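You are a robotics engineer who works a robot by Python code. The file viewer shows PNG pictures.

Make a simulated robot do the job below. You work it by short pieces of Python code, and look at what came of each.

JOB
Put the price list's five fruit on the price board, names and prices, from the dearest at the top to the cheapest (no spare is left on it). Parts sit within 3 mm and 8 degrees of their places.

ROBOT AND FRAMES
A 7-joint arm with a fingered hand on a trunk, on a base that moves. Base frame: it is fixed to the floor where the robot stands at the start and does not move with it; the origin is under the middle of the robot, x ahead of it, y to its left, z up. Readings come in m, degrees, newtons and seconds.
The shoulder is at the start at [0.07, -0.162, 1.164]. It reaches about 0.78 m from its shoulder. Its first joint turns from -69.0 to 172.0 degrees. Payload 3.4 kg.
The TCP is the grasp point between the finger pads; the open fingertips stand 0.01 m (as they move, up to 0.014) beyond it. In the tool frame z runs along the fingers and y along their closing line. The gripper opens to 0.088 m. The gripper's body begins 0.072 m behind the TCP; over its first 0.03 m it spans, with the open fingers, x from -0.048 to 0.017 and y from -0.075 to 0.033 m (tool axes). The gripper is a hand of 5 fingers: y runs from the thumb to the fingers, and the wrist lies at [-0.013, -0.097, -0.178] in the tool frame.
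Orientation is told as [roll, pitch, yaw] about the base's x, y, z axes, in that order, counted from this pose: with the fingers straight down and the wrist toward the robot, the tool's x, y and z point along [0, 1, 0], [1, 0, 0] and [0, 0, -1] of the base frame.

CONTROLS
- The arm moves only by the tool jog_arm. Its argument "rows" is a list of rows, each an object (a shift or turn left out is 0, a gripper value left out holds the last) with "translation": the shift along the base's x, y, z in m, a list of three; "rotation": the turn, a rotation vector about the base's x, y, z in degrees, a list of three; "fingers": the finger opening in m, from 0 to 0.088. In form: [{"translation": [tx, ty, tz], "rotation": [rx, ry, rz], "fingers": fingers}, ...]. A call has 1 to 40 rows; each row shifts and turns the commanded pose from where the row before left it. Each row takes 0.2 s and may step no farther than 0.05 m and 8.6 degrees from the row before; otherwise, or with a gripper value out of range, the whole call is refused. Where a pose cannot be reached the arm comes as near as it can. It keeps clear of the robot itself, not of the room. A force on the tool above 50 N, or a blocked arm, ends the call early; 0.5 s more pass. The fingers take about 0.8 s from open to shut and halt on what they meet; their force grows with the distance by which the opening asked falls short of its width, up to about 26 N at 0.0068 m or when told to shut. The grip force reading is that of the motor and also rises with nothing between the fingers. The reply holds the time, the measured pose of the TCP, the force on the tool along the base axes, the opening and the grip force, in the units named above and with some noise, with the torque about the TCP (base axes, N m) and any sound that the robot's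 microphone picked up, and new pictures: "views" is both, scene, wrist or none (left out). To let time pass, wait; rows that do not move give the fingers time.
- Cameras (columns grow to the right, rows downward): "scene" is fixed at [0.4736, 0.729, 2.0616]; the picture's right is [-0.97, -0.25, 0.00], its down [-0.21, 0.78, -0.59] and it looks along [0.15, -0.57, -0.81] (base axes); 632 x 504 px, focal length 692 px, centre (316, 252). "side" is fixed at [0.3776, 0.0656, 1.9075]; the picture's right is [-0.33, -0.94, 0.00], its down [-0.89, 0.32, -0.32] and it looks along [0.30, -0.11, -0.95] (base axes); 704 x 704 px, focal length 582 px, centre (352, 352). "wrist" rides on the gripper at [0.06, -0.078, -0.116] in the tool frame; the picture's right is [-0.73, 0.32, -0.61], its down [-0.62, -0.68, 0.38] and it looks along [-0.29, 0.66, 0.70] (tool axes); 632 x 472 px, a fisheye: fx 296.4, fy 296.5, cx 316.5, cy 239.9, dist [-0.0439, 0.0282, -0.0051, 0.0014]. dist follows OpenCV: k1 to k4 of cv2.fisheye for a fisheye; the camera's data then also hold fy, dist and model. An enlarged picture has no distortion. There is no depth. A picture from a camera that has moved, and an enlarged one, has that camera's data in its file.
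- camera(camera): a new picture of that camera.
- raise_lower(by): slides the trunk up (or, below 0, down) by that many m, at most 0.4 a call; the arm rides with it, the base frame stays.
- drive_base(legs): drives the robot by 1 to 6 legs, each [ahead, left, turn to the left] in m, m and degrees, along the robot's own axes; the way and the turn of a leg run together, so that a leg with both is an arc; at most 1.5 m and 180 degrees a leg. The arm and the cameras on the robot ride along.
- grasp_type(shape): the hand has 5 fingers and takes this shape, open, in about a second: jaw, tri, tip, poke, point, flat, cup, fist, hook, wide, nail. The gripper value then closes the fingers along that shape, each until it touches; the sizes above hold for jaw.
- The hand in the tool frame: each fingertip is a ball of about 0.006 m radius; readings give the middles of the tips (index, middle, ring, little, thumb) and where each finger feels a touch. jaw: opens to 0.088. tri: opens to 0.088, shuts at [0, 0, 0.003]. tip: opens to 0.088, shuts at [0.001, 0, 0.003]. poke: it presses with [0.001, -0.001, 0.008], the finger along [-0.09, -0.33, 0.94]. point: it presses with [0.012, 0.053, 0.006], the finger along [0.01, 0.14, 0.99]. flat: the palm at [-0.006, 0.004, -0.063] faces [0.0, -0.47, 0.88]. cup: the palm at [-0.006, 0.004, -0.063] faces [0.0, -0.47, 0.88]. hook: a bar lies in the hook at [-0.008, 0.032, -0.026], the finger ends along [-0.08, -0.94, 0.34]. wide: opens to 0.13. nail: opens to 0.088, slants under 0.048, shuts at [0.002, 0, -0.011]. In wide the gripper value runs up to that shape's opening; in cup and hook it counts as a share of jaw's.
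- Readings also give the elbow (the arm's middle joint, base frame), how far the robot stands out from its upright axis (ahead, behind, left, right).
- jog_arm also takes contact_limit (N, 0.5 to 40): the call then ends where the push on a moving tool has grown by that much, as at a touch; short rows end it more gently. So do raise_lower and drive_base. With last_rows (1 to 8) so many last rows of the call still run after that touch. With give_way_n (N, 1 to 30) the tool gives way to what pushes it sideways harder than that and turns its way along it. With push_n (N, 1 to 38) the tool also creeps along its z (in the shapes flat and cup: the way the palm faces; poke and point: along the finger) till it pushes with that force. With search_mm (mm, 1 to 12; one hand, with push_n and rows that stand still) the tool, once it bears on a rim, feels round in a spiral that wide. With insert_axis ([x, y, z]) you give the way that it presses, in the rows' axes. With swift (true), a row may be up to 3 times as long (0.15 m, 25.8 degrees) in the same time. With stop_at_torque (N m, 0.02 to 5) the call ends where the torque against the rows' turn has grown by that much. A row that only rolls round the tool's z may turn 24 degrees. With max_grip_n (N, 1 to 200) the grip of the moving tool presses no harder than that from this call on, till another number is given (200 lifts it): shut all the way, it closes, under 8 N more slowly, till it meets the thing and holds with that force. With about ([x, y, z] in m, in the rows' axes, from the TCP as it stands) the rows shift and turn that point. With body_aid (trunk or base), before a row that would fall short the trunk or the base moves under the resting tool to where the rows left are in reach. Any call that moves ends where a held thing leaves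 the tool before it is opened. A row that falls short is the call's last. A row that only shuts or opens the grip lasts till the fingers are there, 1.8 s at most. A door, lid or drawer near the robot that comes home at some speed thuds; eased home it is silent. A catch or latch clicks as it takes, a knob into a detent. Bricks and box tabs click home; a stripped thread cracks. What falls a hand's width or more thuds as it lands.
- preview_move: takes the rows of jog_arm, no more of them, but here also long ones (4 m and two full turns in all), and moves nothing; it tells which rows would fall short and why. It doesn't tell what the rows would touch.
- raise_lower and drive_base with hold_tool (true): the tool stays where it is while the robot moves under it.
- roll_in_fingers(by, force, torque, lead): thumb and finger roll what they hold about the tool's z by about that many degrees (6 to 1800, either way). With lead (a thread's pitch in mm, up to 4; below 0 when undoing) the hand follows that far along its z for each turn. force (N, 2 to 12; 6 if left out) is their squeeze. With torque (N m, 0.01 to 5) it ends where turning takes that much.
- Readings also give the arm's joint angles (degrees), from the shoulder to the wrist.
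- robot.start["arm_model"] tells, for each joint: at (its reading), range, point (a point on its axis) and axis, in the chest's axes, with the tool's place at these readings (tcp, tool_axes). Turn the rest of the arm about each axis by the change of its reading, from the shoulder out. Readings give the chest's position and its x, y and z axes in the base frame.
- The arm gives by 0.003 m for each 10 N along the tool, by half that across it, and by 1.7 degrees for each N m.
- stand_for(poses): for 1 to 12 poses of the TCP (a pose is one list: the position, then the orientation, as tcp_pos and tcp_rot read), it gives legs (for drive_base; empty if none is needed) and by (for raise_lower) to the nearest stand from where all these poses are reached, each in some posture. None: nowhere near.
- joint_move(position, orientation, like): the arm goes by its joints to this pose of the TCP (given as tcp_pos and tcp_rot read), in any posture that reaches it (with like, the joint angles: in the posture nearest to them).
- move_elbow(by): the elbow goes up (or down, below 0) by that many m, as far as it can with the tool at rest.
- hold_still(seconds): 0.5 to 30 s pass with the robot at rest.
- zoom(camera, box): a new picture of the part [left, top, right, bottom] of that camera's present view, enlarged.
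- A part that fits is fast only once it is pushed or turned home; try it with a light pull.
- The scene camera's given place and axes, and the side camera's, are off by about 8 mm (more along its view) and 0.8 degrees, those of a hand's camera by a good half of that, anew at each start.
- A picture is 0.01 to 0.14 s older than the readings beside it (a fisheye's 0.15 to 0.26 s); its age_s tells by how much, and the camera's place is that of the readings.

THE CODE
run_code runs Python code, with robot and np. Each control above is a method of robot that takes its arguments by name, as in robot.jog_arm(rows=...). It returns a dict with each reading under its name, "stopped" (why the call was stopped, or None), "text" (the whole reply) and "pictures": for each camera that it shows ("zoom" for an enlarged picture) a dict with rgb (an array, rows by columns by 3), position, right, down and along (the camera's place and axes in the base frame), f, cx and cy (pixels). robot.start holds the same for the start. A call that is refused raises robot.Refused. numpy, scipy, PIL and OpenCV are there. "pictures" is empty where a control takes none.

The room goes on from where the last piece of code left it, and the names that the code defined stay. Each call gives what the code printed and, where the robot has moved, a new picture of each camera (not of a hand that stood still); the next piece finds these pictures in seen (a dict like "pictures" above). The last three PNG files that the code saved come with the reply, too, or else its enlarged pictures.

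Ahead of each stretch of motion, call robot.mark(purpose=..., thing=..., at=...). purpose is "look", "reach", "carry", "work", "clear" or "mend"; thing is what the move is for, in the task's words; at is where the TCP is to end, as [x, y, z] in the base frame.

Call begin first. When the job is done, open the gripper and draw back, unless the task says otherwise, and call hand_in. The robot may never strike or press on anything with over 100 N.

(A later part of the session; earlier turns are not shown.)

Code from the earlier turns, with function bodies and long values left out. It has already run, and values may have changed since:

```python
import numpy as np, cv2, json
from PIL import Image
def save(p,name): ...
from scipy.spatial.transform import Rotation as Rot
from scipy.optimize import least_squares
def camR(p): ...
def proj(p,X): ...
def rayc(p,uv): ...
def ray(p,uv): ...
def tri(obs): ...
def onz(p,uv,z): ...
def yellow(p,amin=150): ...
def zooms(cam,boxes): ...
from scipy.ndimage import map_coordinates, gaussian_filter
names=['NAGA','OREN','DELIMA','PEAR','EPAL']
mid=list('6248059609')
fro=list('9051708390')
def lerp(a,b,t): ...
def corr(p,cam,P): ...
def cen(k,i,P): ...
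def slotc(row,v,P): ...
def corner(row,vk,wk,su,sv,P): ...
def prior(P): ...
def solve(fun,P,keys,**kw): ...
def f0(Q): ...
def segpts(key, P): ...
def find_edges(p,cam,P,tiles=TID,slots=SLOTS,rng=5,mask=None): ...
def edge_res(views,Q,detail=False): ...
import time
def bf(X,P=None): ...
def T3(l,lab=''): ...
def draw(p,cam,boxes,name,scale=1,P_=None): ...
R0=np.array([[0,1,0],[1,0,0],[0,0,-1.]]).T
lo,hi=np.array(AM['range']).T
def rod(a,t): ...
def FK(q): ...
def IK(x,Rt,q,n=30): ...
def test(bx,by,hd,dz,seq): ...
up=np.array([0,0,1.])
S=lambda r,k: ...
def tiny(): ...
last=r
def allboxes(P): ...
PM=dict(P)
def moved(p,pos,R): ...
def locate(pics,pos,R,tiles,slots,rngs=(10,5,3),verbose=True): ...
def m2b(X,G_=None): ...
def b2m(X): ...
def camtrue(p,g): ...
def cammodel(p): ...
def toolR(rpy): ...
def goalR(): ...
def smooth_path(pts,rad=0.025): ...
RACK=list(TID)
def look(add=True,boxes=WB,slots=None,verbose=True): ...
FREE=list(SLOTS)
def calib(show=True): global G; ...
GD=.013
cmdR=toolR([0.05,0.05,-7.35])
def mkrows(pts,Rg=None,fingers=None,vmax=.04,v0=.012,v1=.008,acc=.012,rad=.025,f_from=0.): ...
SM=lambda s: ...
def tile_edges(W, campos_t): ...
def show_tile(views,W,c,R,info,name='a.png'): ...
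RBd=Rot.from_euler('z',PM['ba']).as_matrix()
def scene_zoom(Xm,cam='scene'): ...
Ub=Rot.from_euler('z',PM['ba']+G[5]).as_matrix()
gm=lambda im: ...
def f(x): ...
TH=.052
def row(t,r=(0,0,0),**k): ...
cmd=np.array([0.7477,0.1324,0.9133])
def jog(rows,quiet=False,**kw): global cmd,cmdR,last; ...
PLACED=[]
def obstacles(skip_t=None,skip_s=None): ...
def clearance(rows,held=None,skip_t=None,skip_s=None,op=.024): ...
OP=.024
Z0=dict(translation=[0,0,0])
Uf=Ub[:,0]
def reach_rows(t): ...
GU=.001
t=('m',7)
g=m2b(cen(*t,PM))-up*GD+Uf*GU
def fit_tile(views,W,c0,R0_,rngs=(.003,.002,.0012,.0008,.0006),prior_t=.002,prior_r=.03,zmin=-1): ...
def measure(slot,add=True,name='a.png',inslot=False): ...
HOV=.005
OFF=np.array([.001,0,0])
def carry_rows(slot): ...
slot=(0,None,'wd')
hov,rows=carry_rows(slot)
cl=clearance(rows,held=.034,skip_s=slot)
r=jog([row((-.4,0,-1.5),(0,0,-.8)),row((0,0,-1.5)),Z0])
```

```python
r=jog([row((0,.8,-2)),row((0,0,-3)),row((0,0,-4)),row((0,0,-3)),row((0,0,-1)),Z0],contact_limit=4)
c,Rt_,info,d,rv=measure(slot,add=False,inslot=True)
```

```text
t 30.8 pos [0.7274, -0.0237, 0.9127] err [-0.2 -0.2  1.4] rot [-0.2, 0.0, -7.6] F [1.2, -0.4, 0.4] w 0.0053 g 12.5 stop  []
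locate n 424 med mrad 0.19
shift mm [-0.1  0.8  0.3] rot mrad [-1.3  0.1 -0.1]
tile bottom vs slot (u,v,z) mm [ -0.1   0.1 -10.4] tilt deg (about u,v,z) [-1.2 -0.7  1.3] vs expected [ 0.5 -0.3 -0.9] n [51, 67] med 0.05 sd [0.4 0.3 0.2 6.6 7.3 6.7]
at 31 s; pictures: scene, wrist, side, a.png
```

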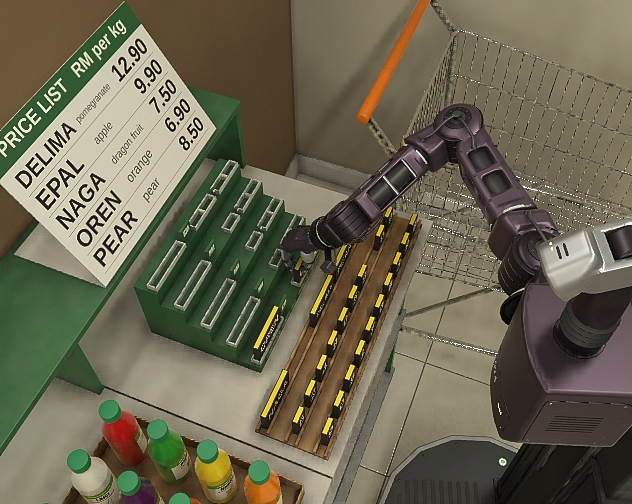

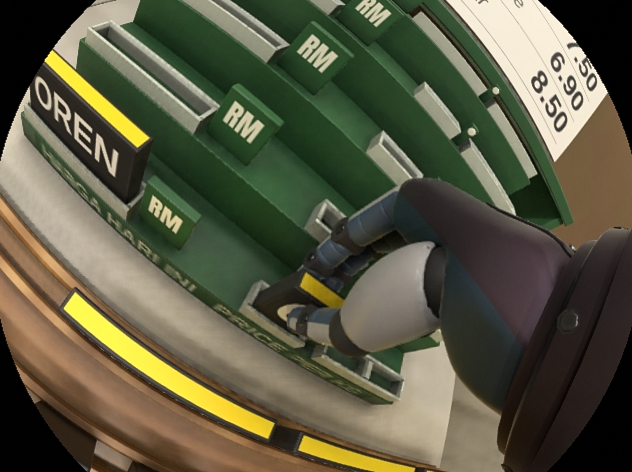

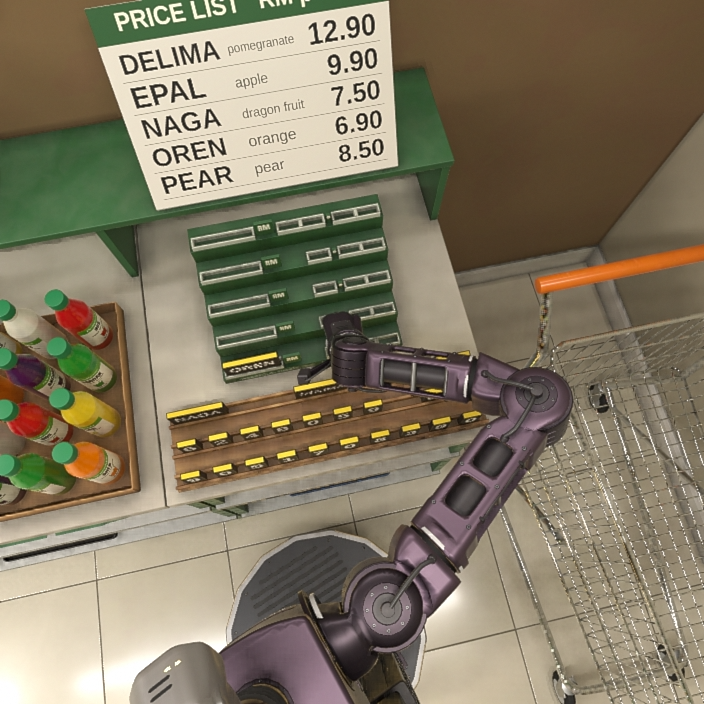

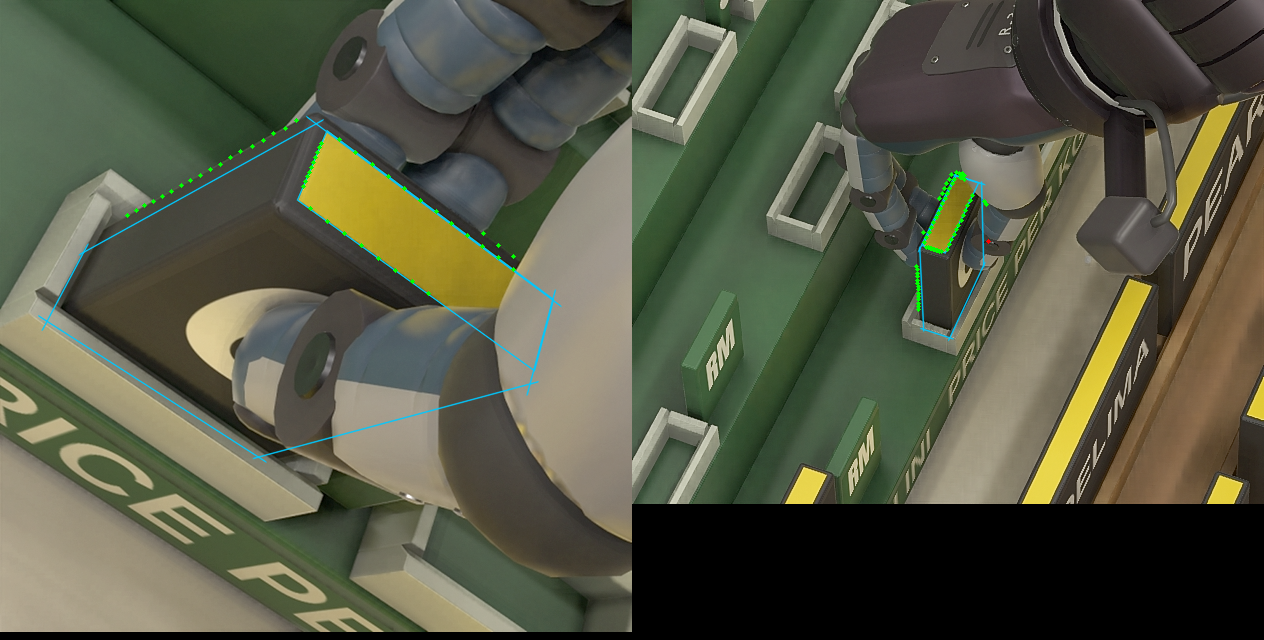

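```python
def locate(pics,pos,R,tiles,slots,rngs=(8,4,3),verbose=True):
    p0,R00=pos.copy(),R.copy()
    for rng in rngs:
        A=[];B=[];D=[]
        for p in pics:
            for key,rays,_ in find_edges(moved(p,pos,R),'none',PM,tiles,slots+PLACED,rng=rng):
                if key[0]=='s' and key[4]=='b' and key[1:4] in PLACED: continue
                a,b,_=segpts(key,PM);A+=[a]*len(rays);B+=[b]*len(rays);D+=list(rays)
        A,B,D=map(np.array,(A,B,D));fs=rng*.25
        def f(x):
            Rr=R@Rot.from_rotvec(x[3:]).as_matrix().T;n=np.cross(A-pos-x[:3],B-pos-x[:3]);n/=np.linalg.norm(n,axis=1)[:,None]
            e=((D@Rr)*n).sum(1)*1000
            return np.r_[np.sign(e)*fs*np.sqrt(np.log1p((e/fs)**2)),(pos+x[:3]-p0)/.0007,Rot.from_matrix(Rr.T@R00).as_rotvec()/.002]
        s=least_squares(f,np.zeros(6),x_scale=1e-3)
        pos=pos+s.x[:3];R=R@Rot.from_rotvec(s.x[3:]).as_matrix().T
    if verbose: print('locate n',len(D),'med mrad',np.round(np.median(np.abs(s.fun[:-6])),2),end=' ')
    return pos,R
WB=[[10,120,200,310],[10,280,200,470],[180,240,380,440],[200,90,380,270],[330,20,500,190],[280,340,500,471],[90,5,270,185],[230,0,380,120]]
def check(rows):
    t=robot.preview_move(rows=rows)['text'].split('\n')[0]
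    assert t.startswith('every row is in reach'),t
def label(t): return 'name plate '+names[t[1]] if t[0]=='n' else 'digit tile '+(mid if t[0]=='m' else fro)[t[1]]
HELD=[('m',7),(0,None,'wd')];DONE={(0,'vn','wn'):('n',1)}
def release():
    t,s=HELD
    robot.mark(purpose='clear',thing=label(t),at=list(map(float,cmd+up*.04)))
    jog([dict(fingers=OP)]);PLACED.append(s);FREE.remove(s);DONE[s]=t;HELD.clear()
GU=.0008
def reach_rows(t):
    g=m2b(cen(*t,PM))-up*GD+Uf*GU
    a=cmd+up*.05;c=g+up*.058;b=a+(c-a)*[1,1,0]/np.linalg.norm((c-a)[:2])*.03-Uf*.025
    return g,mkrows([a]+([b] if a[2]-c[2]>.02 else [])+[c,g],goalR(),v0=.01,v1=.004,acc=.009,rad=.024)
def pick(t):
    g,rows=reach_rows(t);cl=clearance(rows[2:] if False else rows,skip_t=t);print(label(t),len(rows),[(float(c[0]),)+c[1:] for c in cl])
    assert all(c[0]>6 or (c[2]<=2 and c[0]>1) for c in cl);check(rows)
    robot.mark(purpose='reach',thing=label(t),at=list(map(float,g)))
    r=jog(rows);assert not r['stopped'] and np.linalg.norm(r['tcp_pos']-g)<.004
    r=jog([dict(fingers=0.)]);print('touch',r['touch'],'q',r['joint angles'],'elbow',r['elbow'])
    RACK.remove(t);HELD[:]=[t,None]
    assert .003<r['gripper_width']<.011 and all(r['touch'][i] is not None for i in(0,1,4))
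def carry_rows(slot):
    hov=m2b(SM(slot))+up*(HOV+TH-GD)+Ub@OFF
    a=cmd+up*.07;c=hov+up*.024;b=c-Uf*.035+up*.006
    b[2]=max(b[2],a[2]);c[2]=max(c[2],b[2]-.012)
    return hov,mkrows([a,b,c,hov],goalR(),v0=.01,v1=.004,acc=.009,rad=.02)+[Z0]*3
def carry(slot):
    t=HELD[0];HELD[1]=slot;hov,rows=carry_rows(slot);cl=clearance(rows,held=.1 if t[0]=='n' else .034,skip_s=slot);print(len(rows),[(float(c[0]),)+c[1:] for c in cl])
    assert cl[0][0]>4;check(rows)
    robot.mark(purpose='carry',thing=label(t)+' to its slot on the price board',at=list(map(float,hov-up*(HOV+.011))))
    r=jog(rows);assert not r['stopped'];print('q',r['joint angles'])
    return measure(slot,name='a.png')
def insert(m,force=False):
    c,Rt_,info,d,rv=m;t,slot=HELD
    assert force or (sum(info['n'])>90 and min(info['n'])>25 and info['med']<.13 and np.abs(d[:2]).max()<.004 and np.abs(rv).max()<4),'check fit'
    err=Ub.T@(last['tcp_pos']-cmd);ds=(d-.8*err*[1,1,0])*1000
    rot=-rv*(np.abs(rv)>(.6 if t[0]=='n' else 1.5));arm=np.cross(np.radians(rot),[0,0,-(TH-GD)*1000])
    tr=-ds*[1,1,0]-arm;depth=ds[2]+11.0-err[2]*1000*.5
    n0=max(1,int(np.ceil(np.linalg.norm(tr)/1.8)));z0=min(2.,ds[2]-2.5)
    rows=[row(tr/n0-[0,0,z0/n0],rot/n0)]*n0;rem=depth-z0
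    rows+=[row((0,0,-rem*k)) for k in(.15,.2,.3,.25,.1)]+[Z0];print('corr',np.round(tr,1),np.round(rot,1),'depth',round(depth,1))
    r=jog(rows,contact_limit=4)
    return measure(slot,add=False,inslot=True,name='b.png')
def cycle(t,slot):
    if HELD: release()
    pick(t);m=carry(slot);globals()['M']=m;globals()['M2']=insert(m)
OFF=np.array([.001,.0003,0])
cycle(('m',6),(0,'v3','wd'))
```

```text
t 32.4 pos [0.7277, -0.0223, 0.9107] err [ 0.1  1.2 -0.6] rot [-0.2, -0.1, -7.5] F [-0.57, 0.35, 0.65] w 0.0254 g 0.0 stop  []
digit tile 9 10 [(4.7, ('frame', (1, None, 'wd')), 0, 2), (4.9, ('tile', (0, None, 'wd')), 0, 6), (10.9, ('step', 1), 0, 2)]
Traceback (most recent call last):
  File "code39", line 68, in <module>
    cycle(('m',6),(0,'v3','wd'))
    ~~~~~^^^^^^^^^^^^^^^^^^^^^^^
  File "code39", line 66, in cycle
    pick(t);m=carry(slot);globals()['M']=m;globals()['M2']=insert(m)
    ~~~~^^^
  File "code39", line 36, in pick
    assert all(c[0]>6 or (c[2]<=2 and c[0]>1) for c in cl);check(rows)
                                                           ~~~~~^^^^^^
  File "code39", line 22, in check
    assert t.startswith('every row is in reach'),t
           ~~~~~~~~~~~~^^^^^^^^^^^^^^^^^^^^^^^^^
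AssertionError: would fall short: row 6, 7 (row 6: joint 4 at its end (1 is at the shoulder); short by 0.007 m and 0.0 degrees; the last pose is in reach with the trunk moved by 0.05 m; with body_aid the robot looks for a place from which the rows are in reach)
at 32 s; pictures: scene, wrist, side
```

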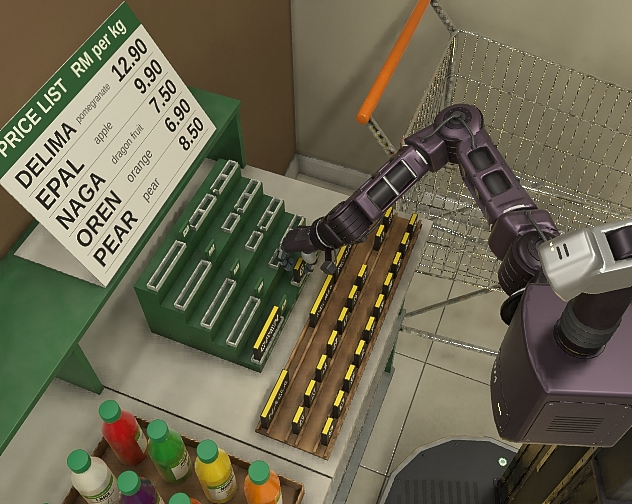

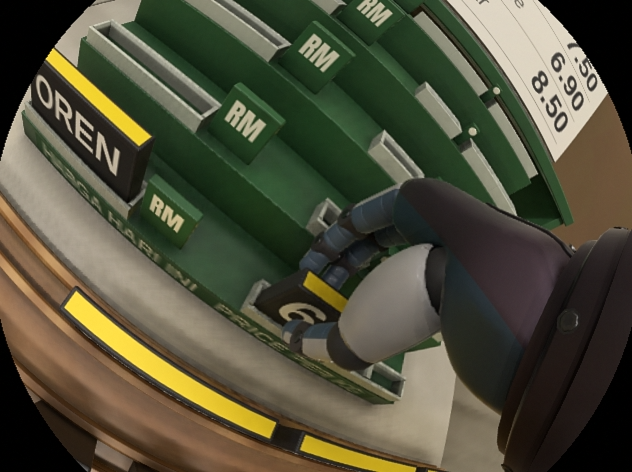

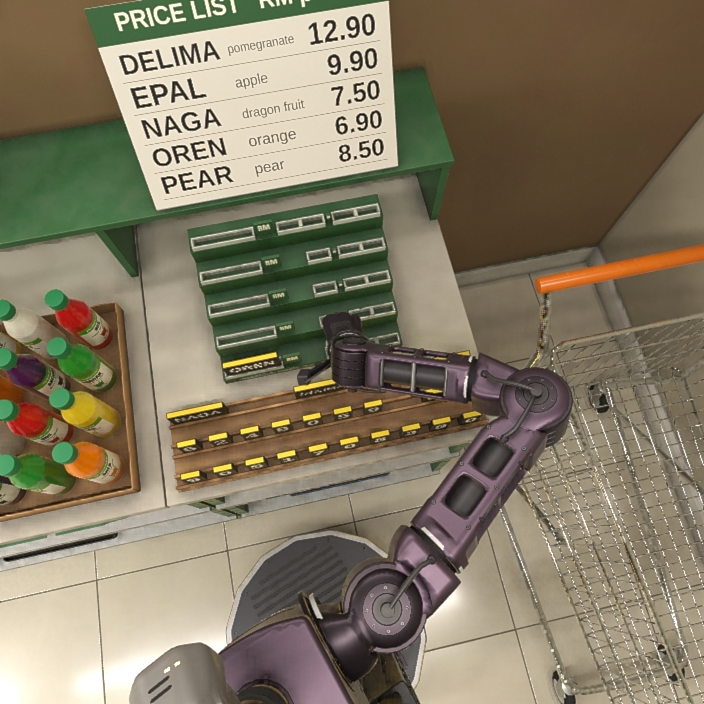

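```python
PLAN=[(('m',6),(0,'v3','wd')),(('m',8),(0,'v4','wd')),
(('n',0),(1,'vn','wn')),(('f',4),(1,None,'wd')),(('m',5),(1,'v3','wd')),(('f',9),(1,'v4','wd')),
(('n',3),(2,'vn','wn')),(('m',3),(2,None,'wd')),(('f',2),(2,'v3','wd')),(('f',5),(2,'v4','wd')),
(('n',4),(3,'vn','wn')),(('m',9),(3,None,'wd')),(('f',8),(3,'v3','wd')),(('m',4),(3,'v4','wd')),
(('n',2),(4,'vn','wn')),(('f',3),(4,'v1','wd')),(('m',1),(4,None,'wd')),(('f',0),(4,'v3','wd')),(('f',1),(4,'v4','wd'))]
print(last['joint angles'],last['robot x, y, heading'],last['chest position'])
Rg=goalR()
def gp(t,h=0): return m2b(cen(*t,PM))-up*GD+up*h
def sp_(s,h=0): return m2b(SM(s))+up*(TH-GD-.011+h)
ext=[sp_((4,'vn','wn'),.05),gp(('f',0),.07),gp(('f',0)),gp(('f',2)),gp(('f',2),.07),gp(('f',4),.07),gp(('f',4)),gp(('f',5)),gp(('f',5),.07),gp(('f',8),.07),gp(('f',9)),sp_((4,'v4','wd'),.05)]
def evalstand(bx,by,hd,dz,ext):
    Rb=Rot.from_euler('z',hd,degrees=True).as_matrix();q=np.array([100,40,-110,70,-110,60,-120.]);ms=[];qs=[]
    for e in ext:
        q,err=IK(Rb.T@(e-[bx,by,1.164+dz]),Rb.T@Rg,q,20);ms.append(min((q-lo).min(),(hi-q).min())-err);qs.append(q)
    return min(ms),bx,by,hd,dz,np.round(ms),qs
res=[];t0=time.time()
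for bx in(.12,.16,.2):
  for by in(.1,.2,.3):
    for hd in(-10,5,20):
      for dz in(.05,.12,.2): res.append(evalstand(bx,by,hd,dz,ext))
res.sort(key=lambda r:-r[0]);print(time.time()-t0)
for r in res[:12]: print(np.round(r[:5],3),r[5])
print(np.round(res[0][6]))
for dz in(.05,.1,.15,.2,.25):
    r=evalstand(.2142,.2005,12.2,dz,ext);print(np.round(r[:5],3),r[5])
```

```text
[94.5, 77.5, -111.7, 121.5, -136.3, 62.9, -101.4] [0.2142, 0.2005, 12.2] [0.2129, 0.1954, 1.1646]
11.319658041000366
[-44.605   0.16    0.1    20.      0.12 ] [  8.  10.   8.   3.   6. -25. -29. -45. -41.  -9. -22.  19.]
[-58.641   0.2     0.1   -10.      0.12 ] [-59. -57. -48.   4.   6.   6.   3.   1.   3.   3. -23.   2.]
[-5.9567e+01  2.0000e-01  1.0000e-01 -1.0000e+01  5.0000e-02] [-60. -55. -57.   6.   7.   8.   6.   3.   1. -21.   7.  -4.]
[-64.801   0.2     0.2   -10.      0.12 ] [-23.   6.   5.   4.   7.   3. -11. -39.   5.  14.   7. -65.]
[-67.147   0.2     0.1   -10.      0.2  ] [-67. -46. -43.   5.   4.   2.   3. -27.   1. -56. -49. -17.]
[-7.0123e+01  2.0000e-01  2.0000e-01 -1.0000e+01  5.0000e-02] [-25.   7.   6.   8.  12.   0.   3.   5. -14.  10.  23. -70.]
[-7.7202e+01  1.6000e-01  2.0000e-01  2.0000e+01  5.0000e-02] [ 21.  10.   7. -12.  -5. -53.  -5. -20. -69.  11.  22. -77.]
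[-8.0324e+01  2.0000e-01  2.0000e-01  5.0000e+00  5.0000e-02] [ 21.  13.   8.   2.   2. -68. -23. -21. -80.   6.  20. -14.]
[-82.458   0.2     0.2     5.      0.12 ] [ 26.   8.   5.  -5.   2. -22. -53. -82. -21.   8.  -2.   1.]
[-8.7931e+01  2.0000e-01  3.0000e-01  2.0000e+01  5.0000e-02] [ 21. -38. -20. -31. -81. -88. -48.   4. -23.  14.  27. -23.]
[-90.515   0.16    0.2    20.      0.12 ] [ 27.   6.   5. -13. -13.  -6. -65. -91. -21.  15.   8. -75.]
[-92.925   0.2     0.2   -10.      0.2  ] [-33.   5.   6.   4.   4. -18. -59. -93. -47.  -4.  11. -76.]
[[  91.   12. -101.   11.  -98.   56. -147.]
 [ 102.   -2. -134.  103. -117.   71.  -37.]
 [  89.   -2. -134.   95. -127.   73.  -37.]
 [  90.   13. -140.  116. -140.   78.  -27.]
 [ 105.   12. -140.  126. -131.   75.  -26.]
 [ 101.   38. -144.  141. -150.   81.  -33.]
 [  83.   39. -139.  131. -160.   81.  -37.]
 [  74.   57. -130.  135. -164.   81.  -50.]
 [  86.   63. -129.  144. -160.   81.  -56.]
 [  90.  112. -131.  142. -164.   56.  -95.]
 [ 119.  134. -147.  126. -158.   46. -131.]
 [ 100.   54. -112.   50.  -93.   49. -153.]]
[-1.47902e+02  2.14000e-01  2.00000e-01  1.22000e+01  5.00000e-02] [  21.   12.    7.  -16.  -47.  -97.  -41.  -82. -148.    4.   20.    7.]
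[-1.06099e+02  2.14000e-01  2.00000e-01  1.22000e+01  1.00000e-01] [  24.    8.    4.  -32.   -4.  -48.  -88. -106.  -92.    8.   12.    9.]
[-142.667    0.214    0.2     12.2      0.15 ] [  27.    5.    2.  -36.  -28.  -65. -108. -143.  -90.    9.  -18.   11.]
[-166.752    0.214    0.2     12.2      0.2  ] [  31.    3.    2.  -20.  -36. -100. -118. -167. -129.  -38.  -96.   11.]
[-3.18716e+02  2.14000e-01  2.00000e-01  1.22000e+01  2.50000e-01] [  36.    1.    4.  -15.  -29. -114. -120. -177. -159. -239. -319.    7.]
at 32 s; pictures: none, as the robot has not moved
```

```python
PLAN=[(('m',6),(0,'v3','wd')),(('m',8),(0,'v4','wd')),
(('n',0),(1,'vn','wn')),(('f',4),(1,None,'wd')),(('m',5),(1,'v3','wd')),(('f',5),(1,'v4','wd')),
(('n',3),(2,'vn','wn')),(('m',3),(2,None,'wd')),(('f',2),(2,'v3','wd')),(('m',4),(2,'v4','wd')),
(('n',4),(3,'vn','wn')),(('m',9),(3,None,'wd')),(('f',8),(3,'v3','wd')),(('f',9),(3,'v4','wd')),
(('f',3),(4,'v1','wd')),(('n',2),(4,'vn','wn')),(('m',1),(4,None,'wd')),(('f',0),(4,'v3','wd')),(('f',1),(4,'v4','wd'))]
import re
def test(bx,by,hd,dz,seq):
    cx,cy,ch=last['robot x, y, heading'];Rb=Rot.from_euler('z',ch-hd,degrees=True).as_matrix();cur=cmd.copy();rows=[]
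    for j,e in enumerate(seq):
        x=Rb@(e-[bx,by,dz])+[cx,cy,0];rows.append(dict(translation=list(map(float,x-cur)),rotation=[0,0,float(ch-hd) if j==0 else 0]));cur=x
    t=robot.preview_move(rows=rows)['text'].split('\n')[0]
    return 'ok' if t.startswith('every') else t[17:].split('; the last')[0].split('; another')[0].split('; with')[0].replace(' (1 is at the shoulder)','')
def cyc(L):
    s=[]
    for t,sl in L: s+=[gp(t,.07),gp(t),gp(t,.07)]+([sp_(sl,.045),sp_(sl),sp_(sl,.05)] if sl else [])
    return s
groups=[cyc([PLAN[0],PLAN[2],PLAN[3],PLAN[5]]),cyc([PLAN[8],PLAN[10],PLAN[12]]),cyc([PLAN[13],(('f',3),None)])]
t0=time.time()
for st in [(.134,.183,12.2,0),(.115,.18,12.2,0),(.134,.183,12.2,.08),(.115,.18,12.2,.08),(.16,.2,0,0),(.145,.2,0,0),(.16,.2,0,.08),(.145,.2,0,.08)]:
    print(st,[test(*st,g) for g in groups])
print(time.time()-t0);tiny()
```

```text
(0.134, 0.183, 12.2, 0) [' row 13, 15, 19, 20, 21 (row 13: joint 4, 6 at its end; short by 0.006 m and 0.0 degrees', 'ok', 'ok']
(0.115, 0.18, 12.2, 0) ['ok', ' row 10, 11, 12 (row 10: the arm is stretched; short by 0.017 m and 0.0 degrees', ' row 4, 6 (row 4: joint 7 at its end; short by 0.009 m and 0.0 degrees']
(0.134, 0.183, 12.2, 0.08) ['ok', 'ok', 'ok']
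(0.115, 0.18, 12.2, 0.08) ['ok', ' row 10, 11, 12 (row 10: the arm is stretched; short by 0.009 m and 0.0 degrees', 'ok']
(0.16, 0.2, 0, 0) [' row 19, 21 (row 19: joint 4 at its end; short by 0.008 m and 0.0 degrees', 'ok', 'ok']
(0.145, 0.2, 0, 0) ['ok', ' row 10, 11, 12, 16, 18 (row 10: the arm is stretched; short by 0.022 m and 0.0 degrees', ' row 4, 5, 6 (row 4: joint 7 at its end; short by 0.017 m and 0.0 degrees']
(0.16, 0.2, 0, 0.08) ['ok', 'ok', 'ok']
(0.145, 0.2, 0, 0.08) ['ok', ' row 10, 11, 12 (row 10: the arm is stretched; short by 0.015 m and 0.0 degrees', ' row 4, 5, 6 (row 4: joint 7 at its end; short by 0.009 m and 0.0 degrees']
15.940243482589722
at 32 s; pictures: scene, wrist, side, x.png
```

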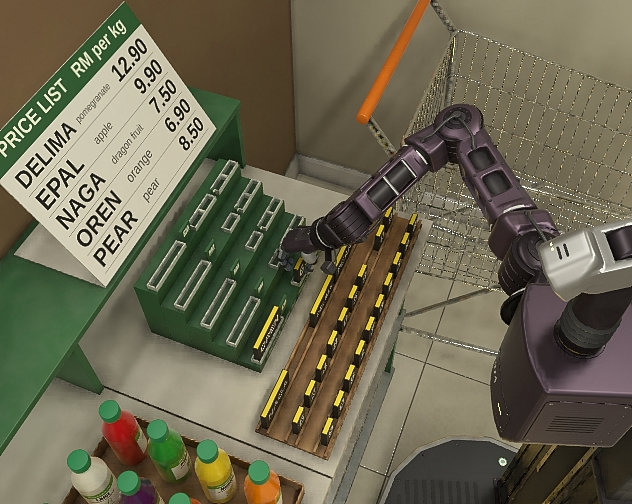

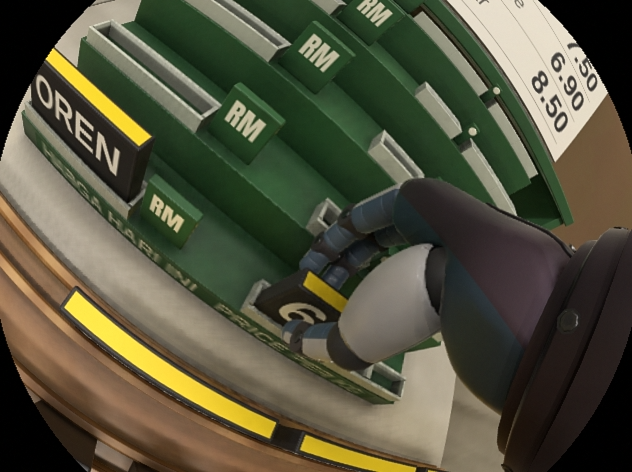

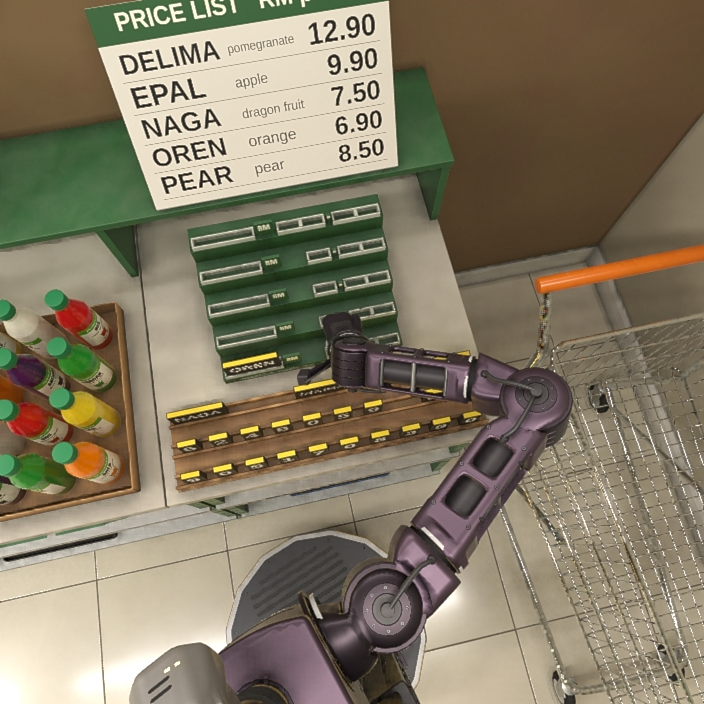

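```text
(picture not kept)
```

```python
robot.mark(purpose='clear',thing='digit tile 6',at=list(map(float,cmd+up*.07)))
r=robot.raise_lower(by=.07);print(r['tcp_pos'],r['stopped'],r['ft_force'])
robot.mark(purpose='reach',thing='digit tile 9',at=list(map(float,gp(('m',6)))))
r=robot.drive_base(legs=[[-.092,0,0]]);last=r;print(r['text'])
```

```text
[0.7268, -0.024, 0.9809] None [0.9, -0.4, 0.5]
t: 35.2
tcp_pos: [0.6379, -0.0431, 0.9827]
tcp_rot: [-0.2, -0.1, -7.5]
ft_force: [1.0, 0.8, -0.1]
torque: [-0.01, -0.02, 0.03]
gripper_width: 0.0256
grip_force: 0.0
shape: tri
fingertips: [[0.0071, 0.0182, 0.0029], [-0.0075, 0.0178, 0.0031], [-0.0215, -0.0058, -0.0452], [-0.0299, -0.0067, -0.0514], [-0.0001, -0.0194, 0.002]]
joint angles: [98.0, 77.4, -115.1, 121.6, -135.7, 62.6, -101.1]
elbow: [0.3786, -0.2349, 1.2344]
trunk travel left (down, up): [-0.719, 0.221]
robot x, y, heading: [0.1253, 0.1769, 12.1]
stands out: [0.502, 0.261, 0.261, 0.528]
chest position: [0.124, 0.1768, 1.234]
chest axes: [[0.9778, 0.2097, 0.0008], [-0.2097, 0.9778, 0.0022], [-0.0003, -0.0023, 1.0]]
at 35 s; pictures: scene, wrist, side
```

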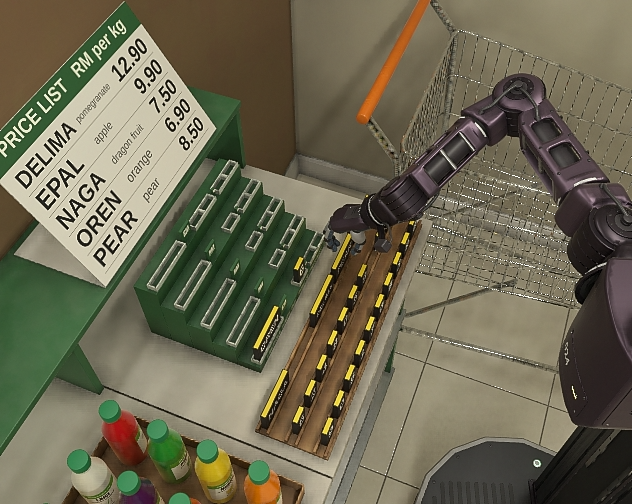

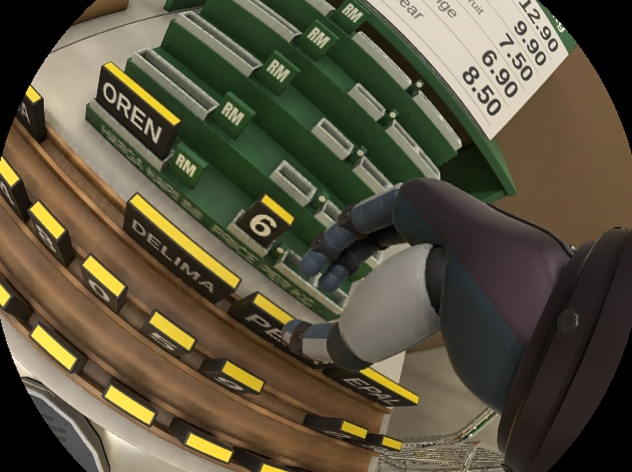

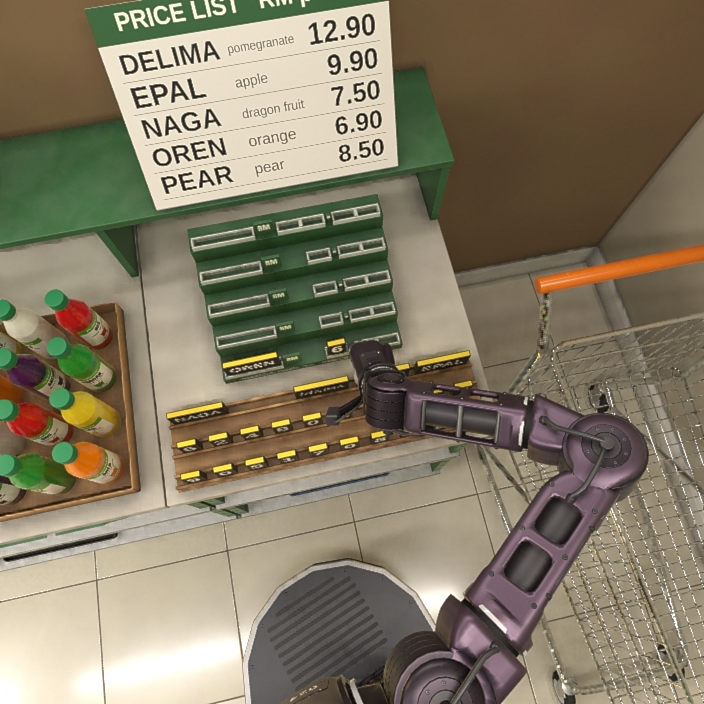

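```python
cmd=np.array(last['tcp_pos']);cmdR=Rot.from_euler('z',-.1,degrees=True).as_matrix()@cmdR
pics,pos,R=look(add=False)
def pick(t,rows=None,sync=0.):
    global cmd
    g=gp(t)+Uf*GU
    if rows is None: g,rows=reach_rows(t)
    cl=clearance(rows,skip_t=t);print(label(t),len(rows),[(float(c[0]),)+c[1:] for c in cl])
    assert all(c[0]>6 or (c[2]<=2 and c[0]>1) for c in cl);check(rows)
    robot.mark(purpose='reach',thing=label(t),at=list(map(float,g)))
    r=jog(rows);assert not r['stopped'] and np.linalg.norm(r['tcp_pos']-g)<.0045
    r=jog([dict(fingers=0.)]);print('touch',r['touch'],'q',r['joint angles'],'elbow',r['elbow'])
    cmd=cmd+(r['tcp_pos']-cmd)*sync
    RACK.remove(t);HELD[:]=[t,None]
    assert .003<r['gripper_width']<.011 and all(r['touch'][i] is not None for i in(0,1,4))
t,slot=PLAN[0];g=gp(t)+Uf*GU
pick(t,mkrows([g+up*.055,g],goalR(),v0=.01,v1=.004,acc=.009,rad=.024),sync=1.)
M=carry(slot);M2=insert(M)
```

```text
locate n 1129 med mrad 0.17 shift mm [ 2.3  0.  -0.7] rot mrad [-0.9  1.5 -0.1]
digit tile 9 7 [(14.3, ('f', 6), 6, 7), (14.7, ('n', 3), 7, 2), (25.9, ('n', 2), 6, 2)]
t 36.9 pos [0.6046, -0.0476, 0.8943] err [ 1.9  2.1 -2.9] rot [-0.2, -0.1, -6.5] F [-0.4, 0.1, -0.4] w 0.0256 g 0.0 stop  []
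t 38.3 pos [0.6049, -0.0477, 0.8948] err [ 2.2  2.  -2.4] rot [-0.1, -0.1, -6.5] F [0.0, -0.2, 0.13] w 0.0061 g 11.8 stop  []
touch [[0.0068, 0.0039, 0.0021], [-0.0066, 0.0039, 0.0042], None, None, [0.0001, -0.0077, 0.0034]] q [84.0, 77.0, -119.6, 121.5, -155.0, 55.3, -87.3] elbow [0.381, -0.2337, 1.2093]
13 [(6.6, ('frame', (0, 'v4', 'wd')), 10, 11), (14.5, ('n', 3), 5, 25), (15.4, ('step', 0), 10, 11)]
t 41.0 pos [0.7201, -0.0822, 0.9268] err [-1.  -2.6 -0.5] rot [-0.2, -0.1, -6.5] F [0.09, 0.07, -0.47] w 0.0064 g 12.0 stop  []
q [89.5, 68.0, -115.3, 94.2, -131.0, 43.5, -110.9]
locate n 560 med mrad 0.21 shift mm [ 0.8  0.5 -0.2] rot mrad [ 1.2 -0.2  1.6]
tile bottom vs slot (u,v,z) mm [-0.7 -3.1  7.9] tilt deg (about u,v,z) [ 0.2  0.7 -3.2] vs expected [-0.1 -0.6  3.4] n [77, 91] med 0.04 sd [0.1 0.1 0.2 2.7 2.2 5.4]
corr [ 0.1  1.  -0. ] [-0.  -0.   3.2] depth 19.1
t 42.6 pos [0.7207, -0.0788, 0.9096] err [-0.6 -0.1  1.4] rot [0.0, 0.0, -3.4] F [-0.2, 0.3, 0.6] w 0.0064 g 12.2 stop  []
locate n 500 med mrad 0.19 shift mm [0.4 0.8 1.9] rot mrad [0.6 2.1 1.4]
tile bottom vs slot (u,v,z) mm [-0.7 -0.5 -9.6] tilt deg (about u,v,z) [ 0.6  0.3 -0.1] vs expected [-0.2 -1.5  3. ] n [33, 68] med 0.11 sd [0.4 0.4 0.3 7.9 8.9 7.5]
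at 43 s; pictures: scene, wrist, side, a.png, b.png
```

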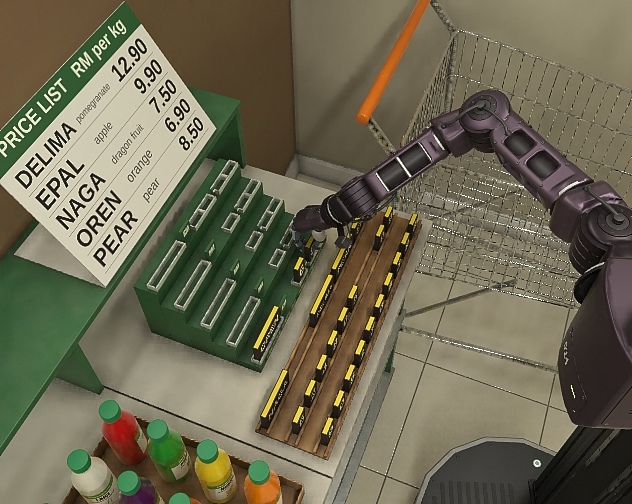

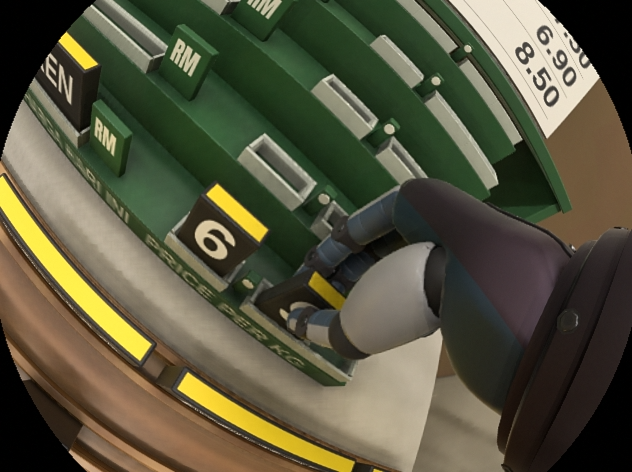

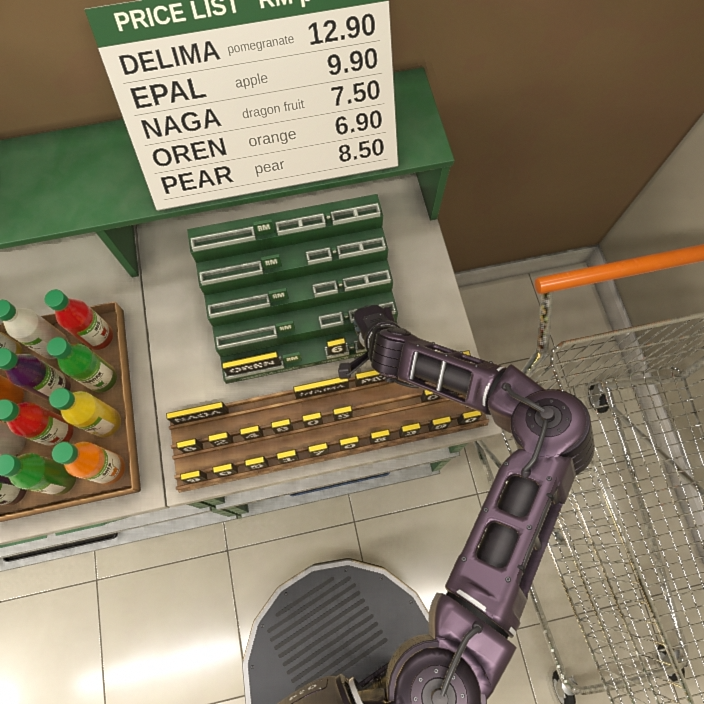

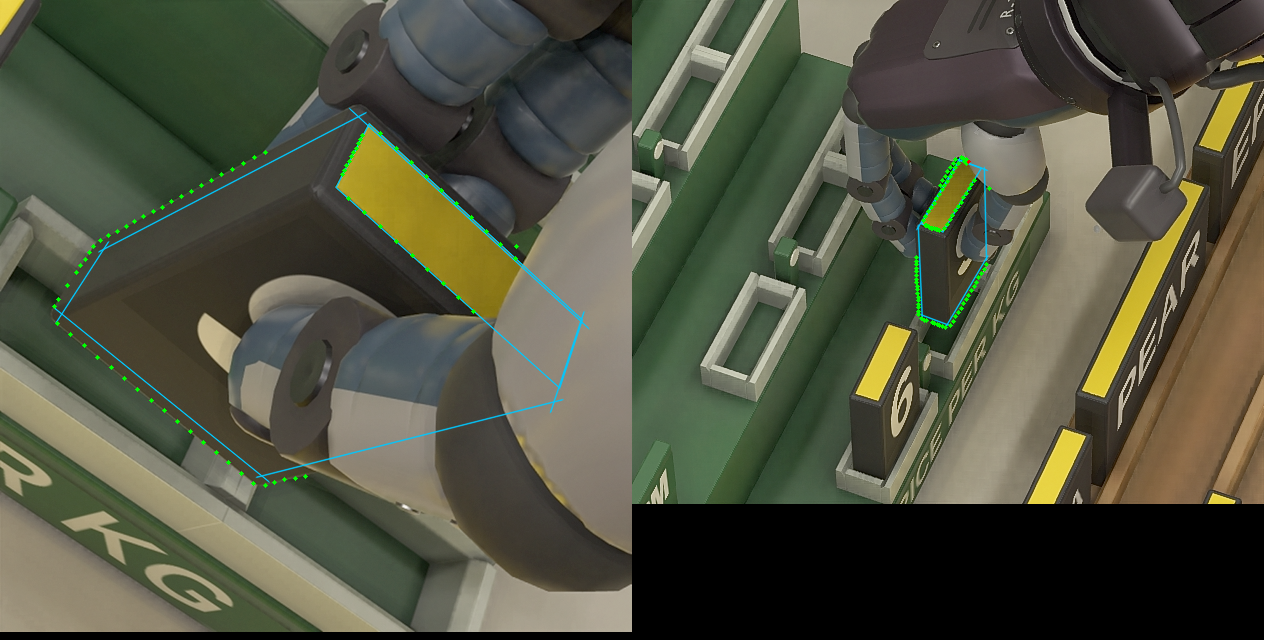

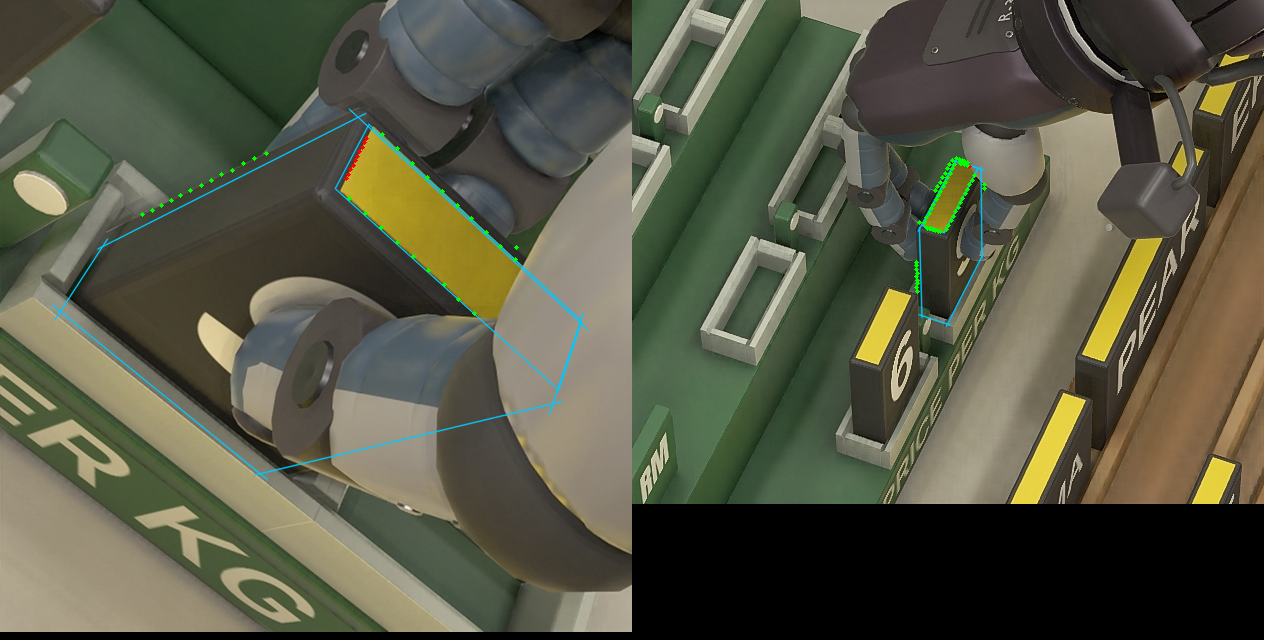

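```python
cmdR=Rot.from_euler('z',.5,degrees=True).as_matrix()@cmdR
calib(False)
def reach_rows(t):
    g=gp(t)+Uf*GU
    a=cmd+up*.05;c=g+up*.058;b=a+(c-a)*[1,1,0]/np.linalg.norm((c-a)[:2])*.03-Uf*.025
    return g,mkrows([a]+([b] if a[2]-c[2]>.02 else [])+[c,g],goalR(),vmax=.04,v0=.01,v1=.003,acc=.007,rad=.024)
def carry_rows(slot):
    hov=m2b(SM(slot))+up*(HOV+TH-GD)+Ub@OFF
    a=cmd+up*.07;c=hov+up*.024;b=c-Uf*.035+up*.006
    b[2]=max(b[2],a[2]);c[2]=max(c[2],b[2]-.012)
    return hov,mkrows([a,b,c,hov],goalR(),vmax=.04,v0=.008,v1=.002,acc=.006,rad=.02)+[Z0]*3
cycle(*PLAN[1])
```

```text
t 44.2 pos [0.7193, -0.0798, 0.91] err [-2.  -1.1  1.8] rot [-0.1, -0.1, -3.7] F [-1.58, -0.02, 0.77] w 0.0227 g 0.1 stop  []
digit tile 0 12 [(3.3, ('frame', (1, 'v3', 'wd')), 0, 2), (4.3, ('tile', (0, 'v3', 'wd')), 1, 6), (7.9, ('step', 1), 0, 2)]
t 46.9 pos [0.5856, -0.159, 0.8989] err [-3.4 -0.1  1.5] rot [-0.2, 0.2, -7.0] F [0.4, 0.0, -0.3] w 0.0233 g 0.0 stop  []
t 48.5 pos [0.5859, -0.1592, 0.8989] err [-3.1 -0.3  1.5] rot [-0.2, 0.2, -7.0] F [0.01, 0.01, 0.35] w 0.0052 g 12.2 stop  []
touch [[0.0076, 0.0054, 0.0041], [-0.0074, 0.0049, 0.0033], None, None, [0.0, -0.0067, 0.0019]] q [88.8, 93.9, -122.2, 114.3, -146.4, 39.2, -108.6] elbow [0.2935, -0.2682, 1.2161]
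15 [(6.2, ('frame', (0, 'v3', 'wd')), 12, 23), (6.4, ('tile', (0, 'v3', 'wd')), 9, 23), (15.4, ('step', 0), 12, 11)]
t 51.7 pos [0.7139, -0.1222, 0.9286] err [-1.9 -0.7  1.2] rot [-0.2, 0.2, -6.9] F [-0.05, -0.35, -0.14] w 0.0053 g 11.9 stop  []
q [87.4, 73.2, -112.1, 92.5, -127.4, 41.0, -119.0]
locate n 565 med mrad 0.22 shift mm [ 0.3 -0.1 -0.7] rot mrad [-0.1 -0.7 -0.6]
tile bottom vs slot (u,v,z) mm [-2.4 -0.8  6.2] tilt deg (about u,v,z) [-0.6  1.3  0.9] vs expected [-0.5 -0.1  0.1] n [81, 87] med 0.05 sd [0.1 0.1 0.2 3.  2.4 5.1]
corr [ 1.   0.1 -0. ] [ 0. -0. -0.] depth 16.6
t 53.3 pos [0.7144, -0.1221, 0.9107] err [-2.4 -0.5 -0.1] rot [-0.2, 0.2, -7.0] F [-0.7, 0.7, 0.7] w 0.0057 g 12.2 stop  []
locate n 524 med mrad 0.23 shift mm [1.  0.3 0.8] rot mrad [-0.5 -0.1  1.4]
tile bottom vs slot (u,v,z) mm [ -0.5  -0.1 -10. ] tilt deg (about u,v,z) [ 0.2  1.3 -1.5] vs expected [0.9 0.5 1.6] n [53, 69] med 0.09 sd [ 0.7  0.4  0.2  7.6 12.4  7.5]
at 53 s; pictures: scene, wrist, side, a.png, b.png
```

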